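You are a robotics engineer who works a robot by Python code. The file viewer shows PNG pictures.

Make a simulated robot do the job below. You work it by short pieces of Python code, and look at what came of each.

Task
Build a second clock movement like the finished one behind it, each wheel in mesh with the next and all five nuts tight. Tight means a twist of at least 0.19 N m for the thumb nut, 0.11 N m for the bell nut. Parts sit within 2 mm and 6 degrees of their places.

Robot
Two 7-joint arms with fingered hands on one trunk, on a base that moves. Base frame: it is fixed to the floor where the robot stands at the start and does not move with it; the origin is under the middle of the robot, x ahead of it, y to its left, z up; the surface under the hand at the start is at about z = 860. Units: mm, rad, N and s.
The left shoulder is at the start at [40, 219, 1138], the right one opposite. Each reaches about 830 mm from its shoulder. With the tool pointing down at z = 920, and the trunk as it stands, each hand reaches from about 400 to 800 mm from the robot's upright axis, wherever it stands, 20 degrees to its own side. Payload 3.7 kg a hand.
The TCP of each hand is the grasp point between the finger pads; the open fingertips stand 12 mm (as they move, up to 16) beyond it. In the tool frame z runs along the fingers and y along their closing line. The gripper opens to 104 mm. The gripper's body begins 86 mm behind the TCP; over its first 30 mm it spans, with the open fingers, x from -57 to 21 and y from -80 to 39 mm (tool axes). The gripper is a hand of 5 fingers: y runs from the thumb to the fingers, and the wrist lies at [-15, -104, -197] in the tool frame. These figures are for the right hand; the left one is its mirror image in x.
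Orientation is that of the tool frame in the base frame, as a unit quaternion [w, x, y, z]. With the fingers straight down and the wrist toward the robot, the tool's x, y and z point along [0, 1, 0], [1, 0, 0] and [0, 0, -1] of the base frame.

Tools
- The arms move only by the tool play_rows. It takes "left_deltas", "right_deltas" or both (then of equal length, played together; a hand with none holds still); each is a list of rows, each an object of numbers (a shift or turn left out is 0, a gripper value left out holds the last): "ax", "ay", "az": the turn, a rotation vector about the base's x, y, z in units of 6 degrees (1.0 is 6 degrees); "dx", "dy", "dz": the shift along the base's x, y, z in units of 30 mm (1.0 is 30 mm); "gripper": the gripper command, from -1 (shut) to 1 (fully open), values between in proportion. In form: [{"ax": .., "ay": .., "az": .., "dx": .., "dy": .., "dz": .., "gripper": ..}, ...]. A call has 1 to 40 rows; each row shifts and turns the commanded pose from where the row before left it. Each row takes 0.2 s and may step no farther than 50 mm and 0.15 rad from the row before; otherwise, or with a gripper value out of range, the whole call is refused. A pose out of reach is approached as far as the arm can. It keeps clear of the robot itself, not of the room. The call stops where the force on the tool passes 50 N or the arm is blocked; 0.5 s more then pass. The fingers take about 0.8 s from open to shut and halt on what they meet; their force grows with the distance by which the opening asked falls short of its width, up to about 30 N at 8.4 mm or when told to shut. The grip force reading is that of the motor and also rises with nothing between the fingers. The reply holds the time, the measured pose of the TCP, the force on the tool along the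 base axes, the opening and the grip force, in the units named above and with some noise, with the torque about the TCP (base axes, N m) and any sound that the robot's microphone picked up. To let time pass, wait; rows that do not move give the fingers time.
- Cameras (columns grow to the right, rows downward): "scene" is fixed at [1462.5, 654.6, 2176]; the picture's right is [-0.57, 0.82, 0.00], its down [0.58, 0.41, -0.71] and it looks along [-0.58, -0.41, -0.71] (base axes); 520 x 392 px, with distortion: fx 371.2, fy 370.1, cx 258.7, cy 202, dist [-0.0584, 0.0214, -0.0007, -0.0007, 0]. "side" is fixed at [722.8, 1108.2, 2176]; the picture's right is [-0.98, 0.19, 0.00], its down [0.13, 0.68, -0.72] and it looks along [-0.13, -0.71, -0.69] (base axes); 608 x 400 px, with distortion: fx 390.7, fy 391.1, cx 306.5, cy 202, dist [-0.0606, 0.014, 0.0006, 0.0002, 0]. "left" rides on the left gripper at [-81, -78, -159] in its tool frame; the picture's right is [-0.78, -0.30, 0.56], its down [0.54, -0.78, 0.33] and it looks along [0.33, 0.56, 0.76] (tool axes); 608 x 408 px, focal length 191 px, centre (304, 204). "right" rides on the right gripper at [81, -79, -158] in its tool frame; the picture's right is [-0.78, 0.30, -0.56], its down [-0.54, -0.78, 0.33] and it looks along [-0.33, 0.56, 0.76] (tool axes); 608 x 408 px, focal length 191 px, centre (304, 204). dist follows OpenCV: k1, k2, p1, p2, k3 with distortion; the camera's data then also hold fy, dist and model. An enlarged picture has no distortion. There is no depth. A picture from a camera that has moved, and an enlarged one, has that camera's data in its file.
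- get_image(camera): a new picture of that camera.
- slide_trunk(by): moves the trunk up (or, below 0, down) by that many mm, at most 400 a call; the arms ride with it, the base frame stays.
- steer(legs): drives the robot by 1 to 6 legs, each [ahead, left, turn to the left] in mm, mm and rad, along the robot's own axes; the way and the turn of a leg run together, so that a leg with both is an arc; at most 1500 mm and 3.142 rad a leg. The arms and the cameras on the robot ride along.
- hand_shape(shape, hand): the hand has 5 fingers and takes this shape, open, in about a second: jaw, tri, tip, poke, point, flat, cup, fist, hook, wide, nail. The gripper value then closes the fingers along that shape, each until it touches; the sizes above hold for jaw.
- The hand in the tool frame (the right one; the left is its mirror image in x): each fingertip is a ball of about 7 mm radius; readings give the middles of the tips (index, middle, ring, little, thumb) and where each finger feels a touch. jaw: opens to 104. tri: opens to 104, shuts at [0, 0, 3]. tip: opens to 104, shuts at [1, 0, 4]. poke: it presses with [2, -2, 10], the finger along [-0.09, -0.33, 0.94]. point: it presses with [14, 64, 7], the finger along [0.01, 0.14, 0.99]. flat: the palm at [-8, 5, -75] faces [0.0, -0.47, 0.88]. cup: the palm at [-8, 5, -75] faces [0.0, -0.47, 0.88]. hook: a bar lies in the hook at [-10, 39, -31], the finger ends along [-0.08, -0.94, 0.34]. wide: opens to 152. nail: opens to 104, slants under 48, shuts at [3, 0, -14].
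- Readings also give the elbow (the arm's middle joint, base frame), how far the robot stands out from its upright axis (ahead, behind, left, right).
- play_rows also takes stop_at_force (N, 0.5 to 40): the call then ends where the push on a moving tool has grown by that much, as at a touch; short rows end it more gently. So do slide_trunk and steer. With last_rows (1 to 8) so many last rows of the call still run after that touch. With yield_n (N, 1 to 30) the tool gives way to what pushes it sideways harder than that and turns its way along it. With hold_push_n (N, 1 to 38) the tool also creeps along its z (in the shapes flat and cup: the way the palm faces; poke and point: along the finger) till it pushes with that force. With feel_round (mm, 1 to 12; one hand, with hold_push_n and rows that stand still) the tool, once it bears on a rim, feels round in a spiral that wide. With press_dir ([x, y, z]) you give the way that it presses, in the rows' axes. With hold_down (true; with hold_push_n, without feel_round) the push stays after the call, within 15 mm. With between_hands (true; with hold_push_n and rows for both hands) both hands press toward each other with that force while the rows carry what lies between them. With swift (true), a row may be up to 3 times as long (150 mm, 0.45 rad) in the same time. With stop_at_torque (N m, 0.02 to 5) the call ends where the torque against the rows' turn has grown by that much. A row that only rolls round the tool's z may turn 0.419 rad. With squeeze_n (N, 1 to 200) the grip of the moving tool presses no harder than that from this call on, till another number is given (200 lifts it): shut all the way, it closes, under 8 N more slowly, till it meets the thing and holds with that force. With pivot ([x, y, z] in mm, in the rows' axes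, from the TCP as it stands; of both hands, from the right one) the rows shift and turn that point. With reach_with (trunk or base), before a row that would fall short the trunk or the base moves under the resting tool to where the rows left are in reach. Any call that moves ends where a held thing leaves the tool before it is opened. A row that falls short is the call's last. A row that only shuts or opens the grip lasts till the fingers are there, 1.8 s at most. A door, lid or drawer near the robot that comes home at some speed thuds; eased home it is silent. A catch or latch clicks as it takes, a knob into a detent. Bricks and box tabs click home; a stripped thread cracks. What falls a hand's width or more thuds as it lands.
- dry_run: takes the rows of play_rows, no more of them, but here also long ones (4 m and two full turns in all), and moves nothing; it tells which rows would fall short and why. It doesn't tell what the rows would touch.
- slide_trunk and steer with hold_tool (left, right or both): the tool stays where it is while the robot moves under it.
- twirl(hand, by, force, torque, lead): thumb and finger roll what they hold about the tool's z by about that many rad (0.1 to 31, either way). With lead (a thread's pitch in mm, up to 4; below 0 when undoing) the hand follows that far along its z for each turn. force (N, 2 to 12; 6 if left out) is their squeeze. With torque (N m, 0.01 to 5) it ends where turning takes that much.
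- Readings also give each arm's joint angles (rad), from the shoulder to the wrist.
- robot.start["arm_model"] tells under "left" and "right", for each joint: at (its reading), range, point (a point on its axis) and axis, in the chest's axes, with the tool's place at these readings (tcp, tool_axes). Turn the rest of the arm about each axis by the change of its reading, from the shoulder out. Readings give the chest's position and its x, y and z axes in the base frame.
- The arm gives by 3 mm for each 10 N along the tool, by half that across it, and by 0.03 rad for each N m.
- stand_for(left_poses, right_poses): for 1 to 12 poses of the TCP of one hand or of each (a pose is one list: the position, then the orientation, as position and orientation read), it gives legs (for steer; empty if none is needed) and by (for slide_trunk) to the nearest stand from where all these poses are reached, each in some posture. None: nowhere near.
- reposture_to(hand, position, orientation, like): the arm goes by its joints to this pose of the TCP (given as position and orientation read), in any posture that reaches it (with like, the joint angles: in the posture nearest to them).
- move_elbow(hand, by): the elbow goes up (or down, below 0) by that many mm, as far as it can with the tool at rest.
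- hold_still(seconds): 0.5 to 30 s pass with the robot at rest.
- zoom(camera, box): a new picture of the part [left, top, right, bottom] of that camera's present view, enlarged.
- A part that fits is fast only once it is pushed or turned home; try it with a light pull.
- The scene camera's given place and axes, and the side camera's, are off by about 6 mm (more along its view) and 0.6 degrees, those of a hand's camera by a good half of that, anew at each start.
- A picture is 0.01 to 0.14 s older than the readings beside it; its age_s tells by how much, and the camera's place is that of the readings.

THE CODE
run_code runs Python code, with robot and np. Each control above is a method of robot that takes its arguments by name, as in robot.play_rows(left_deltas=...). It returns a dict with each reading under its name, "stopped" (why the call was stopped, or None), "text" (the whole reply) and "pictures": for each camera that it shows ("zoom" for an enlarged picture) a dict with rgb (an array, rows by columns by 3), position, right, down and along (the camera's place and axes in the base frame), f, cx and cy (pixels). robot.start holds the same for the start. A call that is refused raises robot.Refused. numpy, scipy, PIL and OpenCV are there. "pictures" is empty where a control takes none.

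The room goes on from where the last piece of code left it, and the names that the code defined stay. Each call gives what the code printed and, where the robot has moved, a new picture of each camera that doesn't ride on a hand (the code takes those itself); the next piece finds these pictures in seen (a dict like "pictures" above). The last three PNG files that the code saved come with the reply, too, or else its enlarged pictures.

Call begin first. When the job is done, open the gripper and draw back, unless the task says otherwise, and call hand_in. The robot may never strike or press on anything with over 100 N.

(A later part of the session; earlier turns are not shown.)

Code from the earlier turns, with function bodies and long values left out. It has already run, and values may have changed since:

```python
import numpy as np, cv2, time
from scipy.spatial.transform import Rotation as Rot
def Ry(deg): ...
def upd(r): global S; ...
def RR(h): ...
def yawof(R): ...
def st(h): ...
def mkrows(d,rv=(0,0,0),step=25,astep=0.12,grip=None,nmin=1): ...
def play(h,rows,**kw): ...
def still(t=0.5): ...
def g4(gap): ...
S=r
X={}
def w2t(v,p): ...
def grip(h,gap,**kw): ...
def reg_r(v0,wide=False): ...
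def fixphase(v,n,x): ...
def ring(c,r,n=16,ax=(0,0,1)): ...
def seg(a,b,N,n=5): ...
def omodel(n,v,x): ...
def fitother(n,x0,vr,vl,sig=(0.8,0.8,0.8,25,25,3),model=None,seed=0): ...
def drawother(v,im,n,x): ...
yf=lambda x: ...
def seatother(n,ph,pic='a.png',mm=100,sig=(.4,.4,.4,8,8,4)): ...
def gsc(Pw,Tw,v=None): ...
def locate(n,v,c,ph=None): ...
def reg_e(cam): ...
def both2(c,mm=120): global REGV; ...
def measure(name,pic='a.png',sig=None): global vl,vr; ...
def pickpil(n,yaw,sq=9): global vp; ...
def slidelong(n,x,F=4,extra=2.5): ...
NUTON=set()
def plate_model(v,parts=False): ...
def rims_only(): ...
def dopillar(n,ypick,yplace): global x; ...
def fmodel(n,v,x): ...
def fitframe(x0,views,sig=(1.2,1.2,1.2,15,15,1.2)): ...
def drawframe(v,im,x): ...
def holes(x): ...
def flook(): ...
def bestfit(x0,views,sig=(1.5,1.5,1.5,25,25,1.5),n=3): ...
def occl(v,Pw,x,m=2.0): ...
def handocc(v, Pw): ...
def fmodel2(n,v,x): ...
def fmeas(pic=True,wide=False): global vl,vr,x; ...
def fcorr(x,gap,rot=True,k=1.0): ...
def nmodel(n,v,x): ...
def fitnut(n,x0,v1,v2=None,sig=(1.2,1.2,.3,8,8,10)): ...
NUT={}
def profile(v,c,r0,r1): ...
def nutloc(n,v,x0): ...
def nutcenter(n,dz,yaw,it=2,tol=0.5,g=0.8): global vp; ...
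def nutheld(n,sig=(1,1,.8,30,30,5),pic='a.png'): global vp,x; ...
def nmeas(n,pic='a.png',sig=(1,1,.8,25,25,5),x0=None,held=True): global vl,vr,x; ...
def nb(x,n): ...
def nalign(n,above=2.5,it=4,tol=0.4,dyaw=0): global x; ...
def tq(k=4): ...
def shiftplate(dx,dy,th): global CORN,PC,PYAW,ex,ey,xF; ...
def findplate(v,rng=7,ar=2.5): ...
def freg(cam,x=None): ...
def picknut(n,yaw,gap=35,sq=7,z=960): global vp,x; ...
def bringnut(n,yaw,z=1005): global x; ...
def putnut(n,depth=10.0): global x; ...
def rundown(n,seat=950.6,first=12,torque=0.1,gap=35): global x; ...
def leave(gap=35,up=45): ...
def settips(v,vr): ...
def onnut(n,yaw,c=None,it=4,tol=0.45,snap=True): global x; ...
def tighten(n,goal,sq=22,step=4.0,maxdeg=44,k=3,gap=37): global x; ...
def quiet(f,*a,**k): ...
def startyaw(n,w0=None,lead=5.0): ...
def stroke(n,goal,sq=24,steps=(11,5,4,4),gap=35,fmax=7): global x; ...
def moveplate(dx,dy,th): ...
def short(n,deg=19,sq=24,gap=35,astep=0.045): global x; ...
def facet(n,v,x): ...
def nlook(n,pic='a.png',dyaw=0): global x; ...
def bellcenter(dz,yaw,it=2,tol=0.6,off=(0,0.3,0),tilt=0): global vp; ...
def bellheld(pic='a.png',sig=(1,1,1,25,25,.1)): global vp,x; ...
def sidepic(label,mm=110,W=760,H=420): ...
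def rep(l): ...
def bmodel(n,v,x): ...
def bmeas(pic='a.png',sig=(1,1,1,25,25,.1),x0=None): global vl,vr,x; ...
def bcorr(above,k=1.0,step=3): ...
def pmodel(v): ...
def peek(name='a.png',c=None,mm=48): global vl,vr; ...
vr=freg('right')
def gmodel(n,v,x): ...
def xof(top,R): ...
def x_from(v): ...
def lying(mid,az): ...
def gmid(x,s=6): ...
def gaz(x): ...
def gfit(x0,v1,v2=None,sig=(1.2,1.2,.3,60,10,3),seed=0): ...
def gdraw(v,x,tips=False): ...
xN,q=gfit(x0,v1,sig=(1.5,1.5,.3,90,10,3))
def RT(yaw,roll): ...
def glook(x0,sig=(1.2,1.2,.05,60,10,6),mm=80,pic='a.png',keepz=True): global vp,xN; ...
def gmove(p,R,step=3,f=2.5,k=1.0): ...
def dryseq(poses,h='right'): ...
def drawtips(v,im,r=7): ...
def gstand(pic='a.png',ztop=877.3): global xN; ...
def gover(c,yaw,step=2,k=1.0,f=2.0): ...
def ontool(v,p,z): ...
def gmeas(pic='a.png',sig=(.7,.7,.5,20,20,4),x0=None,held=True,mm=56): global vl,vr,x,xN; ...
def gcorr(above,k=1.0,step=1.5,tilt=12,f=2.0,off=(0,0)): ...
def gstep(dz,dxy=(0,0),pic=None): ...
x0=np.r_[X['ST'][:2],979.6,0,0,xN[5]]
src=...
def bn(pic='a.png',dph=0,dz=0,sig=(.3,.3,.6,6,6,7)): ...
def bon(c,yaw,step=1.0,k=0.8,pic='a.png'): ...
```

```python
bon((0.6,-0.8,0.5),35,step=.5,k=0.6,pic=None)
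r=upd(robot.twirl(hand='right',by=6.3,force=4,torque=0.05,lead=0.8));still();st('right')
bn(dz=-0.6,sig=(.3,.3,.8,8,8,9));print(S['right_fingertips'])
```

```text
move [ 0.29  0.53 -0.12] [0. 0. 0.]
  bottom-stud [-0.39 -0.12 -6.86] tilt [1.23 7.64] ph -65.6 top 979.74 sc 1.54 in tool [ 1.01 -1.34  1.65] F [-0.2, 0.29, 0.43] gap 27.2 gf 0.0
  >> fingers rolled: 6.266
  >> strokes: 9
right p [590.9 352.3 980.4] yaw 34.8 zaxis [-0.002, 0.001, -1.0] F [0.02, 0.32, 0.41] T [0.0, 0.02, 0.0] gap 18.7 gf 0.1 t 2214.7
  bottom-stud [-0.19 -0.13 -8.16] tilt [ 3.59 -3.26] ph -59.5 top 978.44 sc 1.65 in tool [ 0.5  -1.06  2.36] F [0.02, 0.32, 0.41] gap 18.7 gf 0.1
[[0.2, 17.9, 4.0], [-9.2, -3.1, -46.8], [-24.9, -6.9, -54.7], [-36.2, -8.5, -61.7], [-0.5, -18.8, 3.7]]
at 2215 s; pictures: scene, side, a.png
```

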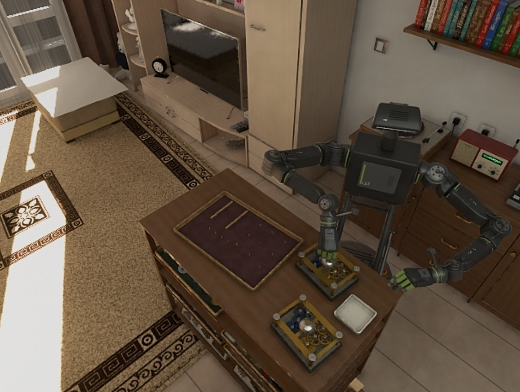

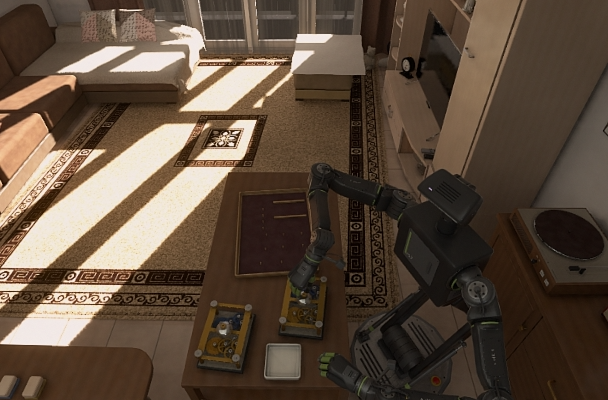

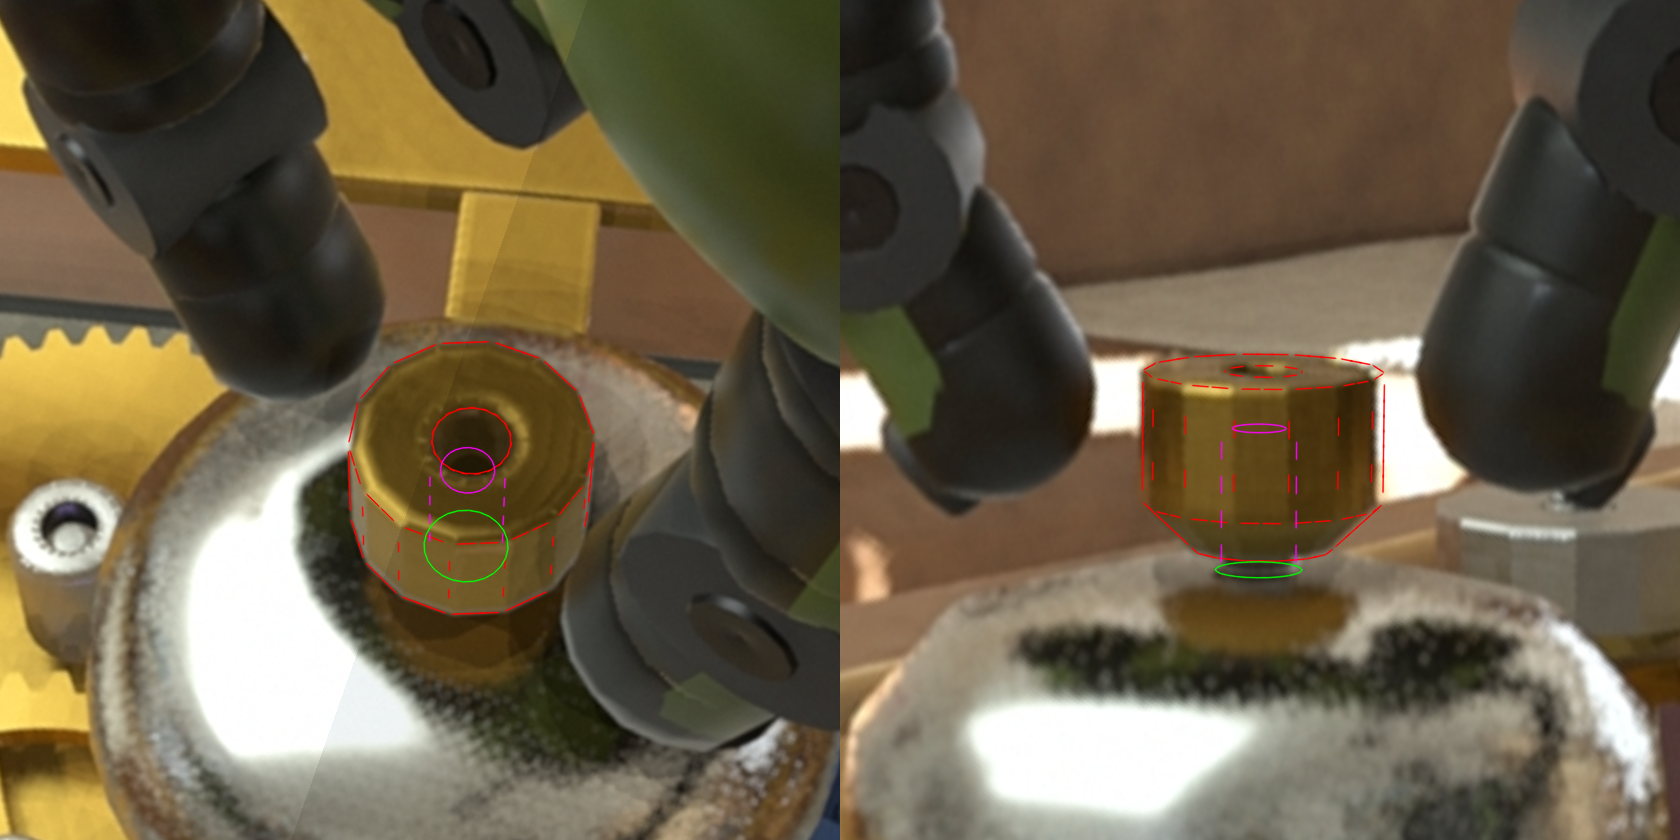

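```python
bon((0.3,-0.7,0.4),35,step=.5,k=0.9,pic=None)
r=upd(robot.twirl(hand='right',by=11,force=5,torque=0.05,lead=1.0));still();st('right')
bn(dz=-1.3,sig=(.3,.3,.6,8,8,9));print(S['right_fingertips'])
```

```text
move [-0.31  0.05 -1.95] [0. 0. 0.]
  bottom-stud [-0.19 -0.05 -8.12] tilt [ 0.72 -1.49] ph -58.9 top 978.48 sc 1.69 in tool [-0.15 -0.57 -1.16] F [0.08, 0.24, 0.14] gap 18.9 gf 0.0
  >> fingers rolled: 11.013
  >> strokes: 16
right p [590.1 355.1 976.6] yaw 34.8 zaxis [-0.002, 0.001, -1.0] F [-0.48, -0.37, -0.41] T [0.01, -0.01, -0.03] gap 19.1 gf 0.0 t 2250.9
  bottom-stud [ -0.14  -0.11 -10.22] tilt [10.55  0.9 ] ph -53.5 top 976.38 sc 1.72 in tool [-0.5  -0.63  0.19] F [-0.48, -0.37, -0.41] gap 19.1 gf 0.0
[[0.5, 18.2, 3.8], [-8.0, -4.0, -48.1], [-24.6, -7.2, -55.5], [-35.2, -8.6, -61.7], [-0.2, -17.7, 3.1]]
at 2251 s; pictures: scene, side, a.png
```

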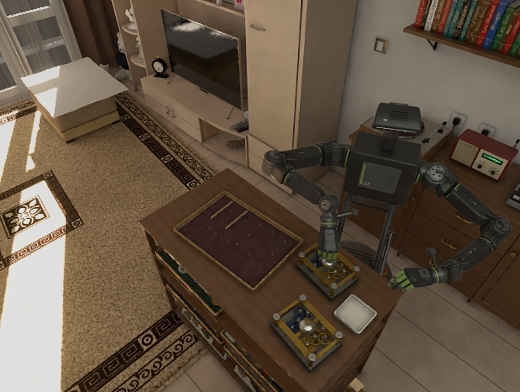

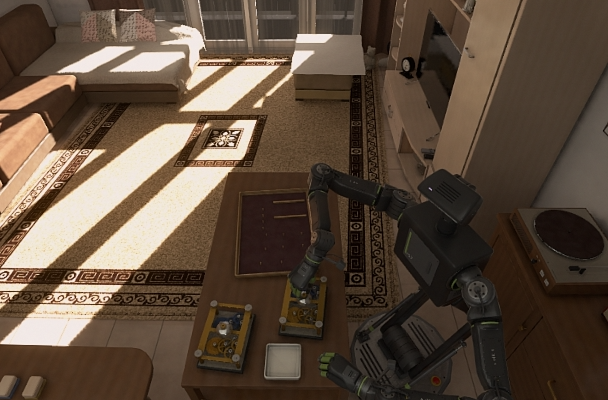

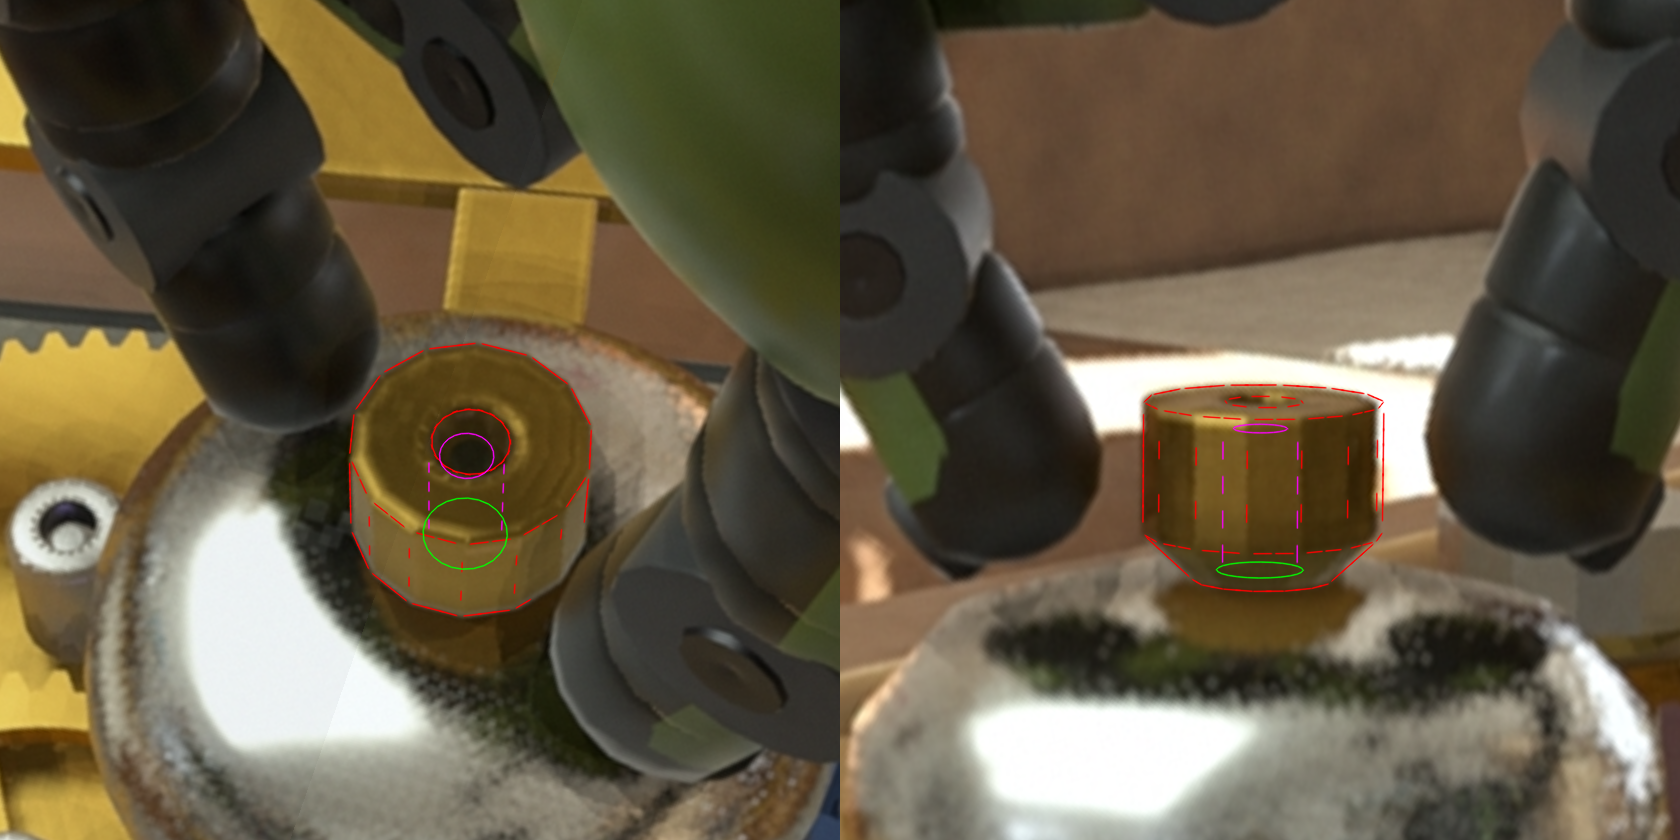

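```python
bon((0.3,-0.6,0.9),35,step=.5,k=0.7,pic=None)
r=upd(robot.twirl(hand='right',by=4,force=5,torque=0.05,lead=0.3));still();st('right')
bn(dz=-0.2,sig=(.3,.3,.6,8,8,9));print(S['right_fingertips'])
```

```text
move [ 0.35 -0.39  0.49] [0. 0. 0.]
  bottom-stud [ -0.09  -0.09 -10.19] tilt [15.53 -0.09] ph -53.3 top 976.41 sc 1.72 in tool [-0.47 -0.62  0.16] F [-0.06, 0.09, -0.05] gap 19.1 gf 0.0
STOPPED: the twist at the wrist rose to the torque asked for
  >> fingers rolled: 1.239
  >> strokes: 2
  >> stopped: the twist at the wrist rose to the torque asked for
right p [588.9 354.8 975.6] yaw 35.6 zaxis [-0.004, 0.005, -1.0] F [0.2, -0.07, 0.12] T [0.03, -0.01, -0.02] gap 33.2 gf 0.1 t 2268.8
  bottom-stud [ -0.23  -0.08 -10.22] tilt [11.95  3.73] ph -57.0 top 976.38 sc 1.68 in tool [-2.04 -0.62 -0.46] F [0.2, -0.07, 0.12] gap 33.2 gf 0.1
[[0.2, 23.1, 4.1], [-8.6, -4.3, -48.5], [-24.6, -7.2, -55.5], [-35.7, -8.1, -62.1], [1.1, -24.6, 3.1]]
at 2269 s; pictures: scene, side, a.png
```

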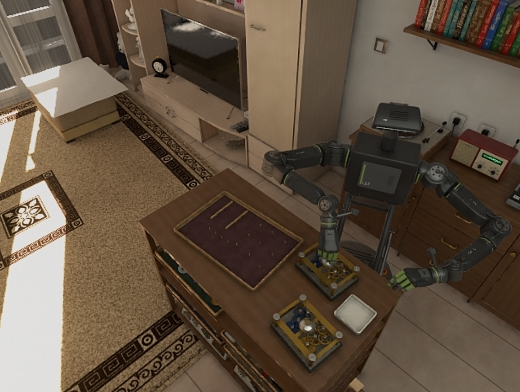

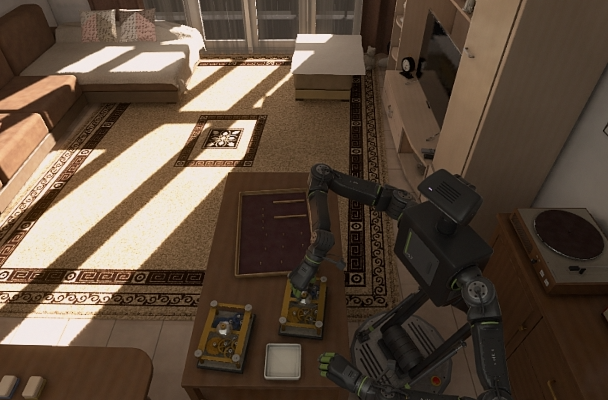

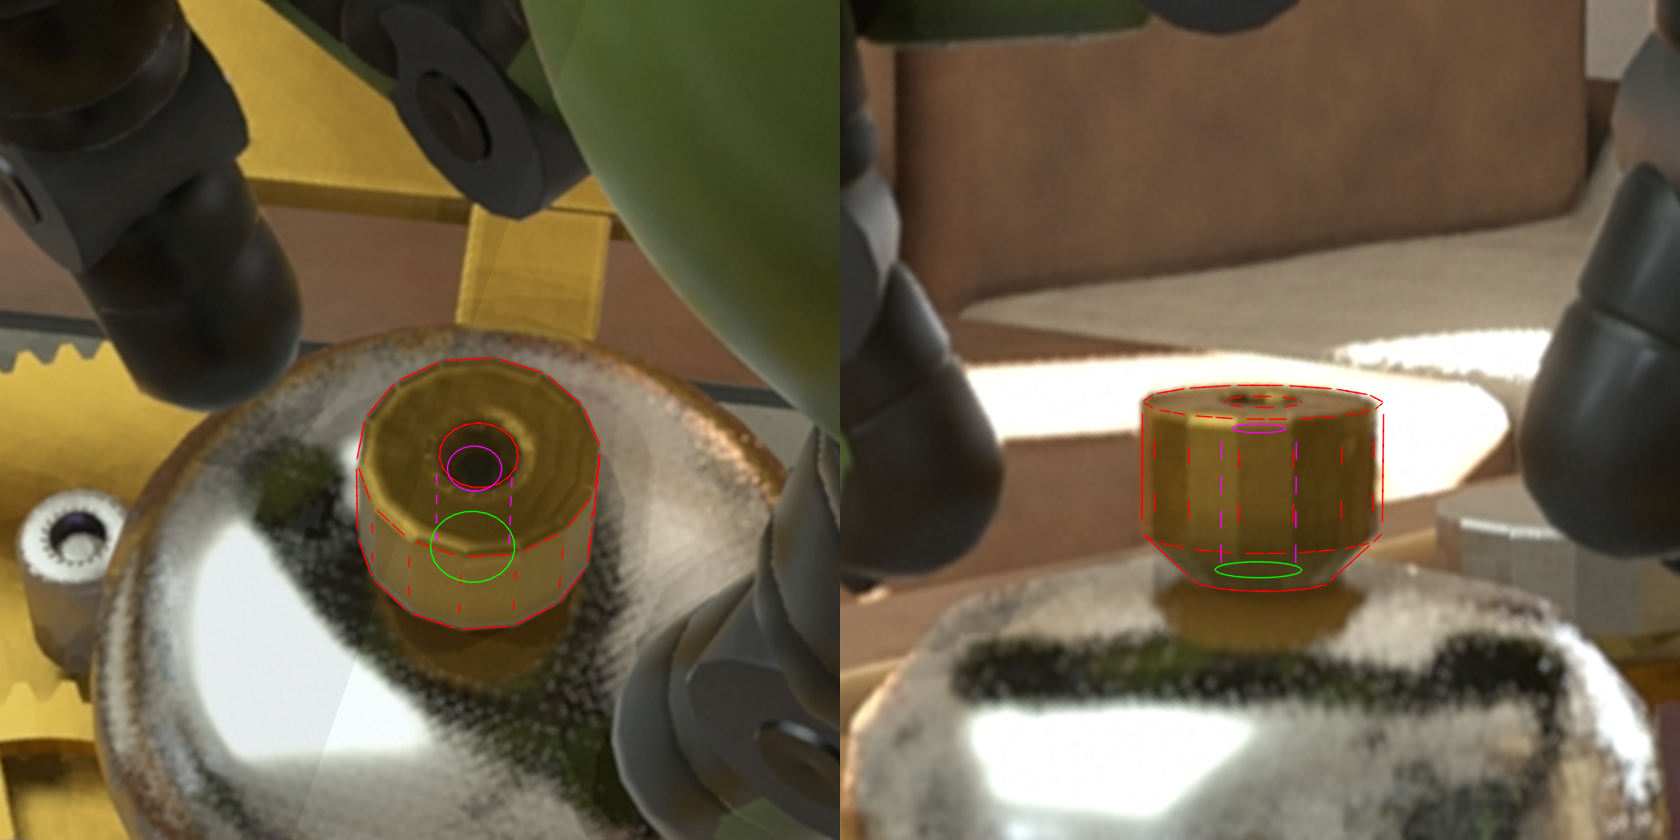

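```python
src='''
def bcenter(yaw,c=(0.4,-0.7,0.7),it=5,tol=0.5):
    for i in range(it):
        e=w2t(vr,NUT['bellnut'][:3])-c
        if np.linalg.norm(e[:2])<tol and abs(e[2])<0.9 and abs(yawof(vr['Rt'])-yaw)<1.5: break
        quiet(bon,c,yaw,step=.6,k=0.6,pic=None)
    e=w2t(vr,NUT['bellnut'][:3])-c;print('  centred to',e);return e
'''
open('lib40.py','w').write(src);exec(src)
grip('right',24);still();bn(None)
e=bcenter(35)
T0,F0=tq(6);print('zero',T0,F0)
if np.linalg.norm(e[:2])<0.7:
    grip('right',0,squeeze_n=17);T,F=tq(2);print(T,F,S['right_finger_gap'],S['right_finger_force'],S.get('right_touch'),S['right_fingertips']);bn(sig=(.2,.2,.2,4,4,2))
```

```text
bottom-stud [ -0.05  -0.15 -10.27] tilt [8.42 2.41] ph -56.7 top 976.33 sc 1.73 in tool [-2.12 -0.46 -0.36] F [-0.05, 0.11, 0.07] gap 25.4 gf 0.0
  move [ 1.68 -1.79  1.04] [ -5.41  -7.67 -13.9 ]
  bottom-stud [ -0.16  -0.07 -10.26] tilt [8.39 2.55] ph -57.3 top 976.34 sc 1.72 in tool [ 0.89 -0.18  0.53] F [-0.21, 0.0, -0.29] gap 25.4 gf 0.2
  move [0.13 0.47 0.1 ] [0. 0. 0.]
  bottom-stud [ -0.19  -0.1  -10.24] tilt [3.65 3.65] ph -57.0 top 976.36 sc 1.74 in tool [ 0.95 -0.22  0.56] F [-0.54, -0.2, -0.16] gap 25.4 gf 0.0
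  move [0.09 0.48 0.08] [0. 0. 0.]
  bottom-stud [ -0.14  -0.09 -10.25] tilt [6.52 1.67] ph -57.0 top 976.35 sc 1.74 in tool [ 0.77 -1.1   0.68] F [-0.05, 0.31, -0.24] gap 25.4 gf 0.0
  move [-0.29  0.09  0.01] [0. 0. 0.]
  bottom-stud [ -0.17  -0.07 -10.25] tilt [5.99 1.87] ph -57.0 top 976.35 sc 1.72 in tool [ 0.48 -0.43  0.62] F [0.31, 0.33, 0.04] gap 25.4 gf 0.0
  centred to [ 0.08  0.27 -0.08]
zero [ 0.   -0.01 -0.01] [0.02 0.07 0.03]
[-0.01  0.01 -0.  ] [-1.17  0.26 -0.01] 14.0 7.5 [[-0.9, 8.9, 3.4], None, None, None, [0.1, -6.9, 3.1]] [[0.6, 13.5, 3.9], [-8.8, -2.7, -58.4], [-25.2, -6.2, -65.2], [-37.0, -5.3, -70.5], [0.0, -12.5, 2.9]]
  bottom-stud [ -0.23  -0.06 -10.21] tilt [4.81 2.46] ph -57.1 top 976.39 sc 1.61 in tool [ 0.17 -0.32  0.27] F [-1.38, 0.44, -0.17] gap 14.0 gf 7.5
at 2282 s; pictures: scene, side, a.png
```

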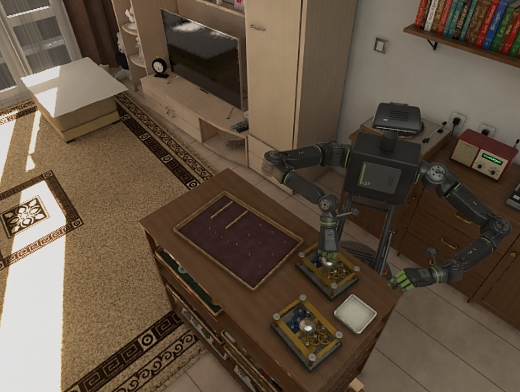

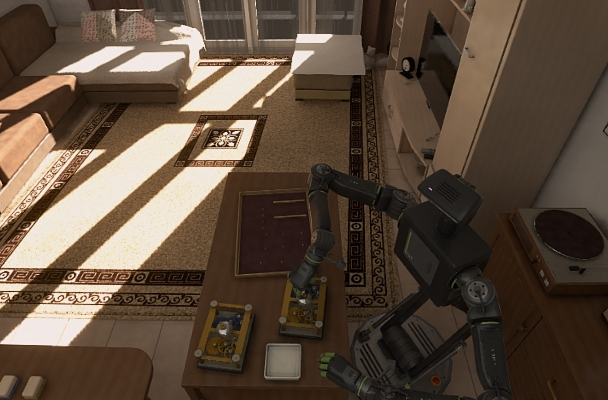

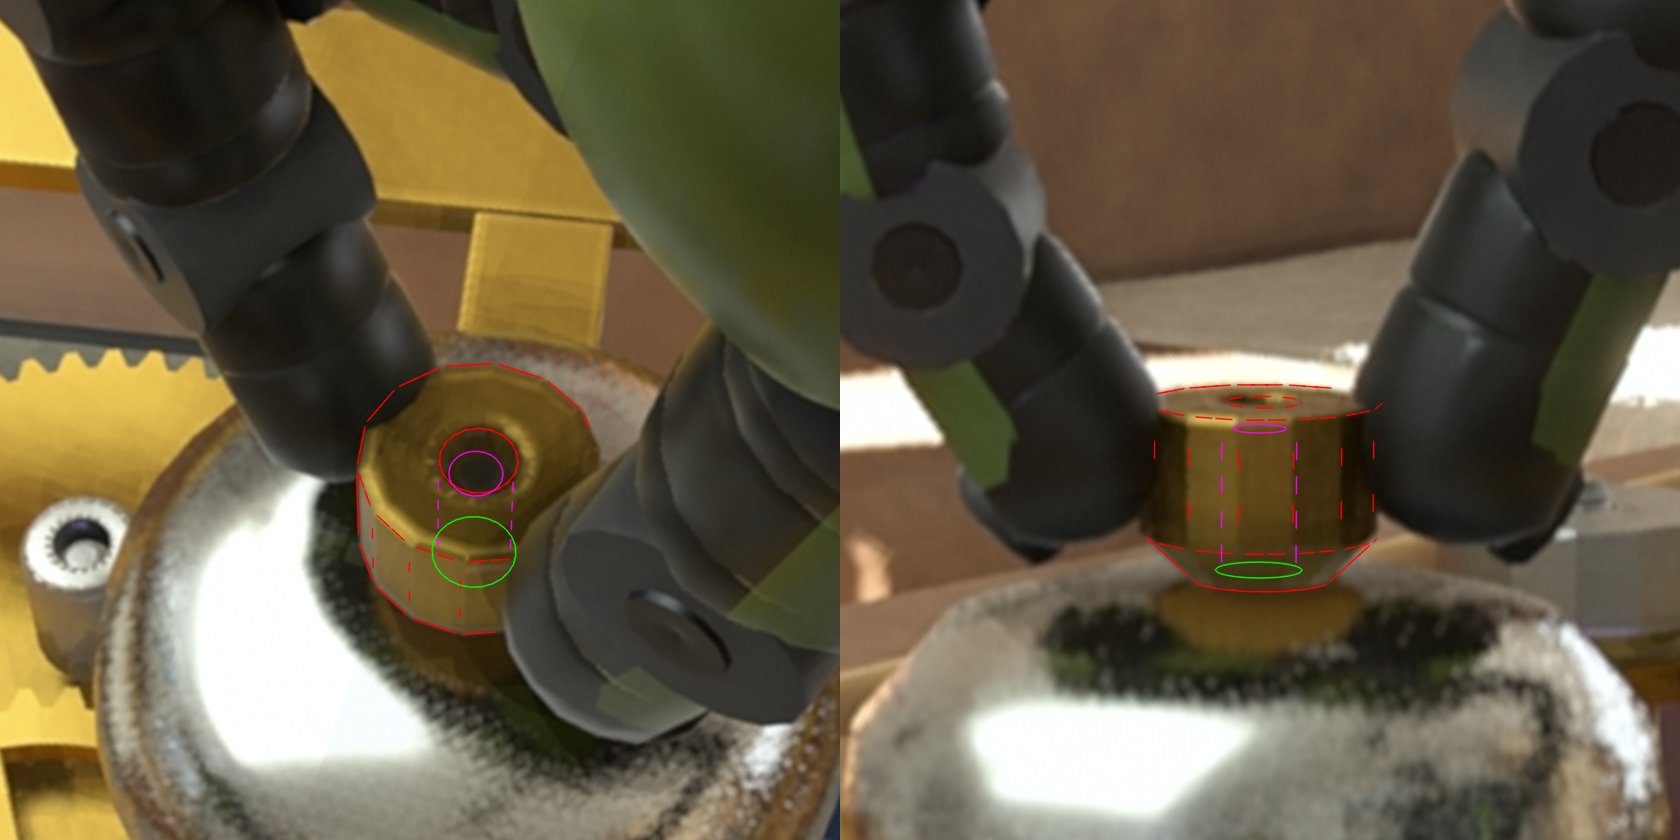

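```python
grip('right',0,squeeze_n=20);print(S['right_finger_gap'],S['right_finger_force'],S['time']);T,F=tq(2);print(T,F,S['right_finger_gap'],S['right_finger_force'],S.get('right_touch'),S['right_fingertips'])
print([l for l in S['text'].split('\n') if 'right' in l or not l.startswith('left')])
```

```text
13.4 9.3 2282.1
[0.02 0.01 0.01] [-1.13  0.32  0.28] 13.3 9.2 [[0.0, 9.5, 3.5], None, None, None, [-0.2, -7.3, 2.8]] [[1.2, 12.6, 2.9], [-7.7, -2.3, -59.1], [-25.5, -4.2, -65.1], [-36.1, -4.6, -70.2], [0.0, -12.5, 2.9]]
['time: 2283.1', 'right_position: [590.0, 352.5, 976.8]', 'right_orientation: [0.001, 0.46, 0.888, 0.001]', 'right_ft_force: [-1.8, 0.6, 1.0]', 'right_mean force: [-1.26, 0.31, 0.14]', 'right_ft_torque: [0.02, -0.01, 0.0]', 'right_finger_gap: 13.3', 'right_finger_force: 9.2', 'right_shape: tip', 'right_fingertips: [[1.2, 12.6, 2.9], [-7.7, -2.3, -59.1], [-25.5, -4.2, -65.1], [-36.1, -4.6, -70.2], [0.0, -12.5, 2.9]]', 'right_touch: [[0.0, 9.5, 3.5], -, -, -, [-0.2, -7.3, 2.8]]', 'right_joint angles: [1.833, 0.764, -1.772, 1.998, -1.948, 1.075, -2.138]', 'right_elbow: [454.6, -6.5, 1197.3]', 'trunk travel left (down, up): [-377.0, 95.0]', 'robot x, y, heading: [88.2, 335.7, 0.244]', 'stands out: [580.0, 358.0, 562.0, 491.0]', 'chest position: [89.4, 338.0, 1139.7]', 'chest axes: [[0.97, 0.2432, -0.0019], [-0.2432, 0.97, -0.0007], [0.0016, 0.0011, 1.0]]']
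at 2283 s; pictures: scene, side
```

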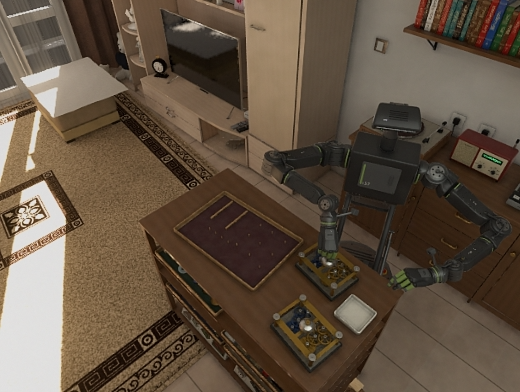

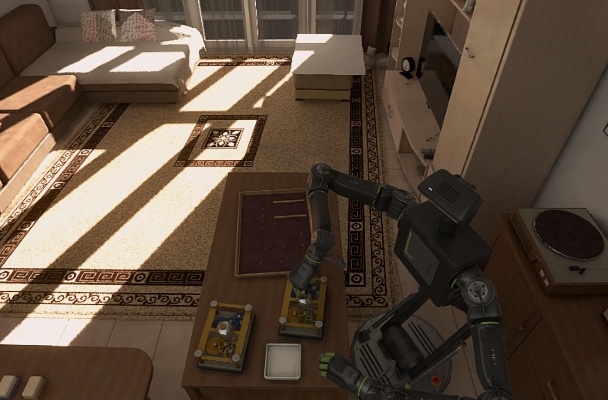

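```python
src='''
def bstroke(goal,sq=26,steps=(7,5,4,3,3),fmax=6,gap=24):
    nb_='bellnut';a0=NUT[nb_][5];piv=NUT[nb_][:3]-vr['pt'];y0=yawof(RR('right'))
    grip('right',0,squeeze_n=sq);T,F=tq(2);g0=S['right_finger_gap'];print('  gripped at yaw %.1f gap'%y0,g0,'gf',S['right_finger_force'],'F',F,'T',T);done=0;best=0;out=[]
    for s in steps:
        r=play('right',mkrows([0,0,0],[0,0,-np.radians(s)],astep=0.022),pivot=[float(piv[0]),float(piv[1]),0.0],stop_at_force=fmax);done+=s;Ts=[r['right_ft_torque'][2]]
        T,F=tq(1);Ts.append(T[2]);tc=S.get('right_touch')
        bad=np.linalg.norm(F[:2])>fmax or S['right_finger_gap']<g0-2.5 or np.mean(Ts)<best-0.06 or bool(r['stopped']) or not tc or tc[0] is None or tc[4] is None
        if not bad:
            for i in range(5 if np.mean(Ts)>goal-0.05 else 1): T,F=tq(1);Ts.append(T[2])
            quiet(bn,'a.png',dph=-s*0.4,sig=(.2,.2,.2,4,4,4));piv=NUT[nb_][:3]-vr['pt']
        Tz=np.mean(Ts)-(piv[0]*F[1]-piv[1]*F[0])/1000;best=max(best,Tz);ft=S['right_fingertips']
        print('  turned %.1f Tz %.3f (n %d) nut %.1f'%(done,Tz,len(Ts),NUT[nb_][5]-a0),'F',F,'gap',S['right_finger_gap'],'gf',S['right_finger_force'],'tips',ft[0],ft[4]);out.append((done,round(Tz,3),round(NUT[nb_][5]-a0,1)))
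        if bad: print('  ABORT');break
        if Tz>=goal: break
    if bad and np.linalg.norm(F[:2])>fmax: return out
    grip('right',gap);still();quiet(bn,'b.png',sig=(.2,.2,.2,4,4,3));print('  released; nut turned %.1f'%(NUT[nb_][5]-a0));return out
def quiet(f,*a,**k):
    import io,contextlib
    with contextlib.redirect_stdout(io.StringIO()): return f(*a,**k)
'''
open('lib41.py','w').write(src);exec(src)
o1=bstroke(0.145)
```

```text
gripped at yaw 35.2 gap 13.6 gf 11.8 F [-1.73  0.21  0.09] T [ 0.    0.   -0.01]
  turned 7.0 Tz -0.006 (n 3) nut -0.4 F [-1.55  0.83  0.01] gap 12.6 gf 17.1 tips [1.8, 12.5, 2.8] [1.3, -11.9, 3.4]
  turned 12.0 Tz 0.006 (n 3) nut -0.0 F [-1.08 -0.79  0.14] gap 12.8 gf 22.3 tips [0.8, 12.2, 2.4] [0.4, -12.6, 2.8]
  turned 16.0 Tz 0.026 (n 3) nut 0.2 F [-1.41 -0.92 -0.13] gap 11.7 gf 26.0 tips [1.8, 12.0, 3.1] [-0.9, -12.0, 1.5]
  turned 19.0 Tz 0.073 (n 3) nut -2.0 F [-0.83 -0.94  0.36] gap 11.7 gf 26.2 tips [0.1, 12.3, 2.3] [-0.9, -12.0, 1.5]
  turned 22.0 Tz 0.072 (n 3) nut -8.1 F [-2.31 -2.81  0.02] gap 11.6 gf 26.0 tips [0.1, 12.3, 2.3] [0.5, -11.9, 2.4]
  released; nut turned -5.7
at 2297 s; pictures: scene, side, a.png, b.png
```

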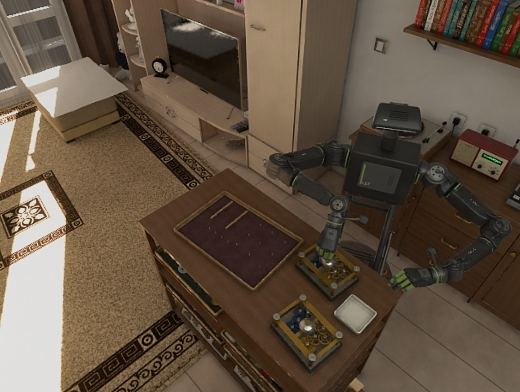

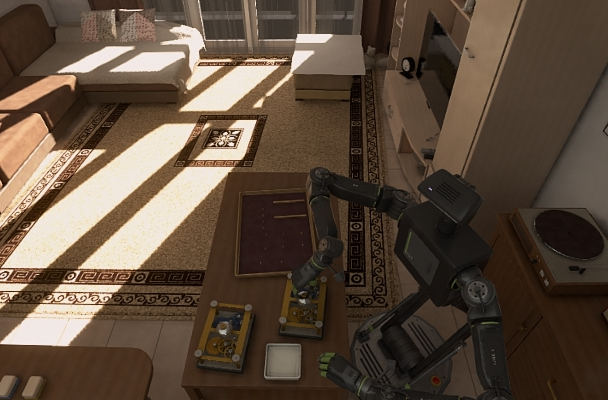

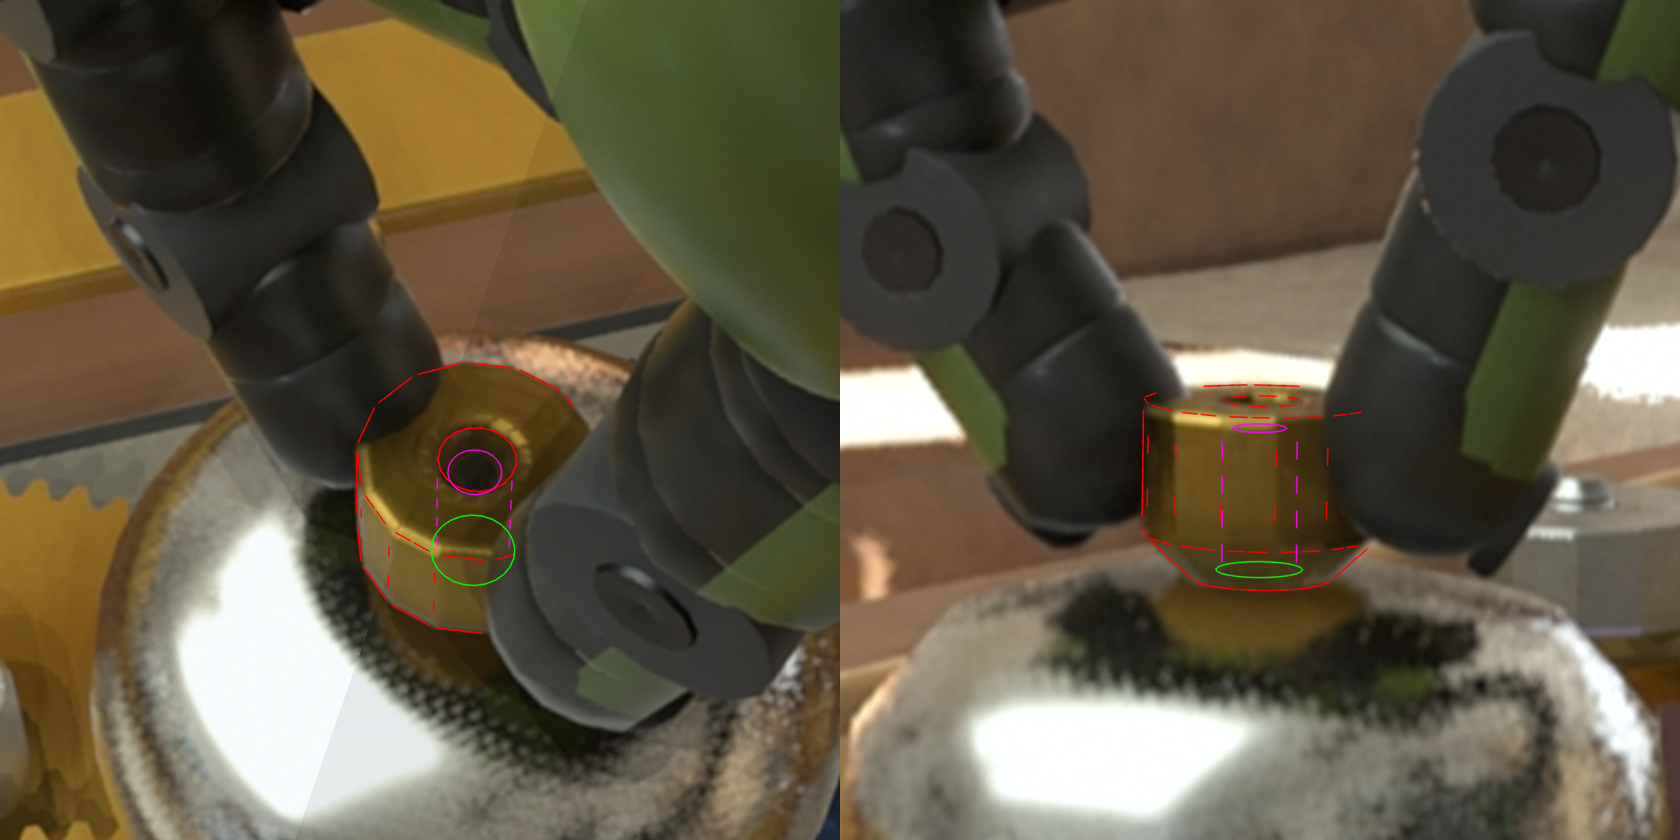

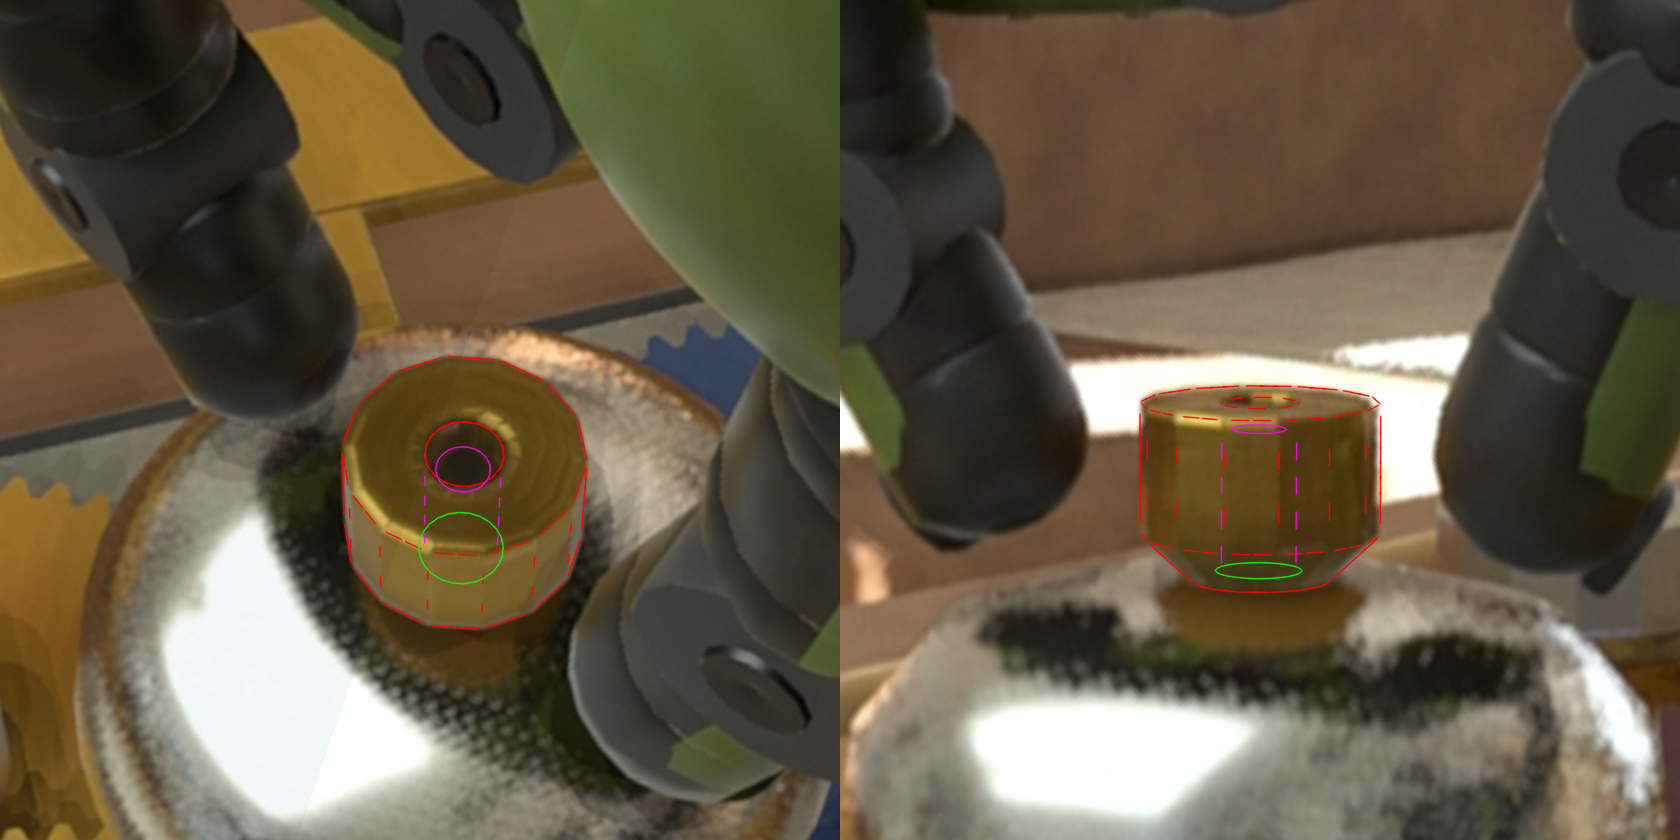

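```python
e=bcenter(42)
if np.linalg.norm(e[:2])<0.7: o2=bstroke(0.145,steps=(8,6,4,4,4,4,4))
```

```text
centred to [0.23 0.07 0.19]
  gripped at yaw 41.6 gap 8.1 gf 25.6 F [ 0.04  0.08 -0.17] T [ 0.03 -0.02 -0.02]
  turned 8.0 Tz 0.048 (n 3) nut -0.3 F [-1.86  0.85 -0.07] gap 7.8 gf 25.9 tips [0.5, 11.9, 3.9] [-1.1, -11.7, 3.0]
  turned 14.0 Tz 0.087 (n 3) nut -5.1 F [-1.38  0.38  0.22] gap 7.9 gf 25.6 tips [1.4, 11.7, 3.4] [0.0, -12.6, 3.9]
  turned 18.0 Tz 0.109 (n 7) nut -7.7 F [-0.27 -0.71 -0.05] gap 7.9 gf 26.6 tips [1.4, 11.7, 3.4] [1.0, -12.3, 3.6]
  turned 22.0 Tz 0.097 (n 7) nut -17.3 F [2.21 1.74 0.09] gap 7.6 gf 26.0 tips [2.0, 12.2, 3.9] [2.1, -11.8, 2.8]
  turned 26.0 Tz 0.110 (n 7) nut -17.6 F [ 0.27 -0.26 -0.36] gap 7.4 gf 26.2 tips [0.9, 10.4, 3.8] [-0.4, -12.8, 3.1]
  turned 30.0 Tz 0.120 (n 7) nut -20.6 F [2.42 1.1  0.02] gap 7.4 gf 25.8 tips [0.8, 11.5, 3.7] [0.7, -11.4, 2.7]
  turned 34.0 Tz 0.116 (n 7) nut -24.8 F [ 2.27  1.33 -0.45] gap 7.4 gf 26.1 tips [0.8, 11.5, 3.7] [0.7, -11.4, 2.7]
  released; nut turned -23.8
at 2330 s; pictures: scene, side, a.png, b.png
```

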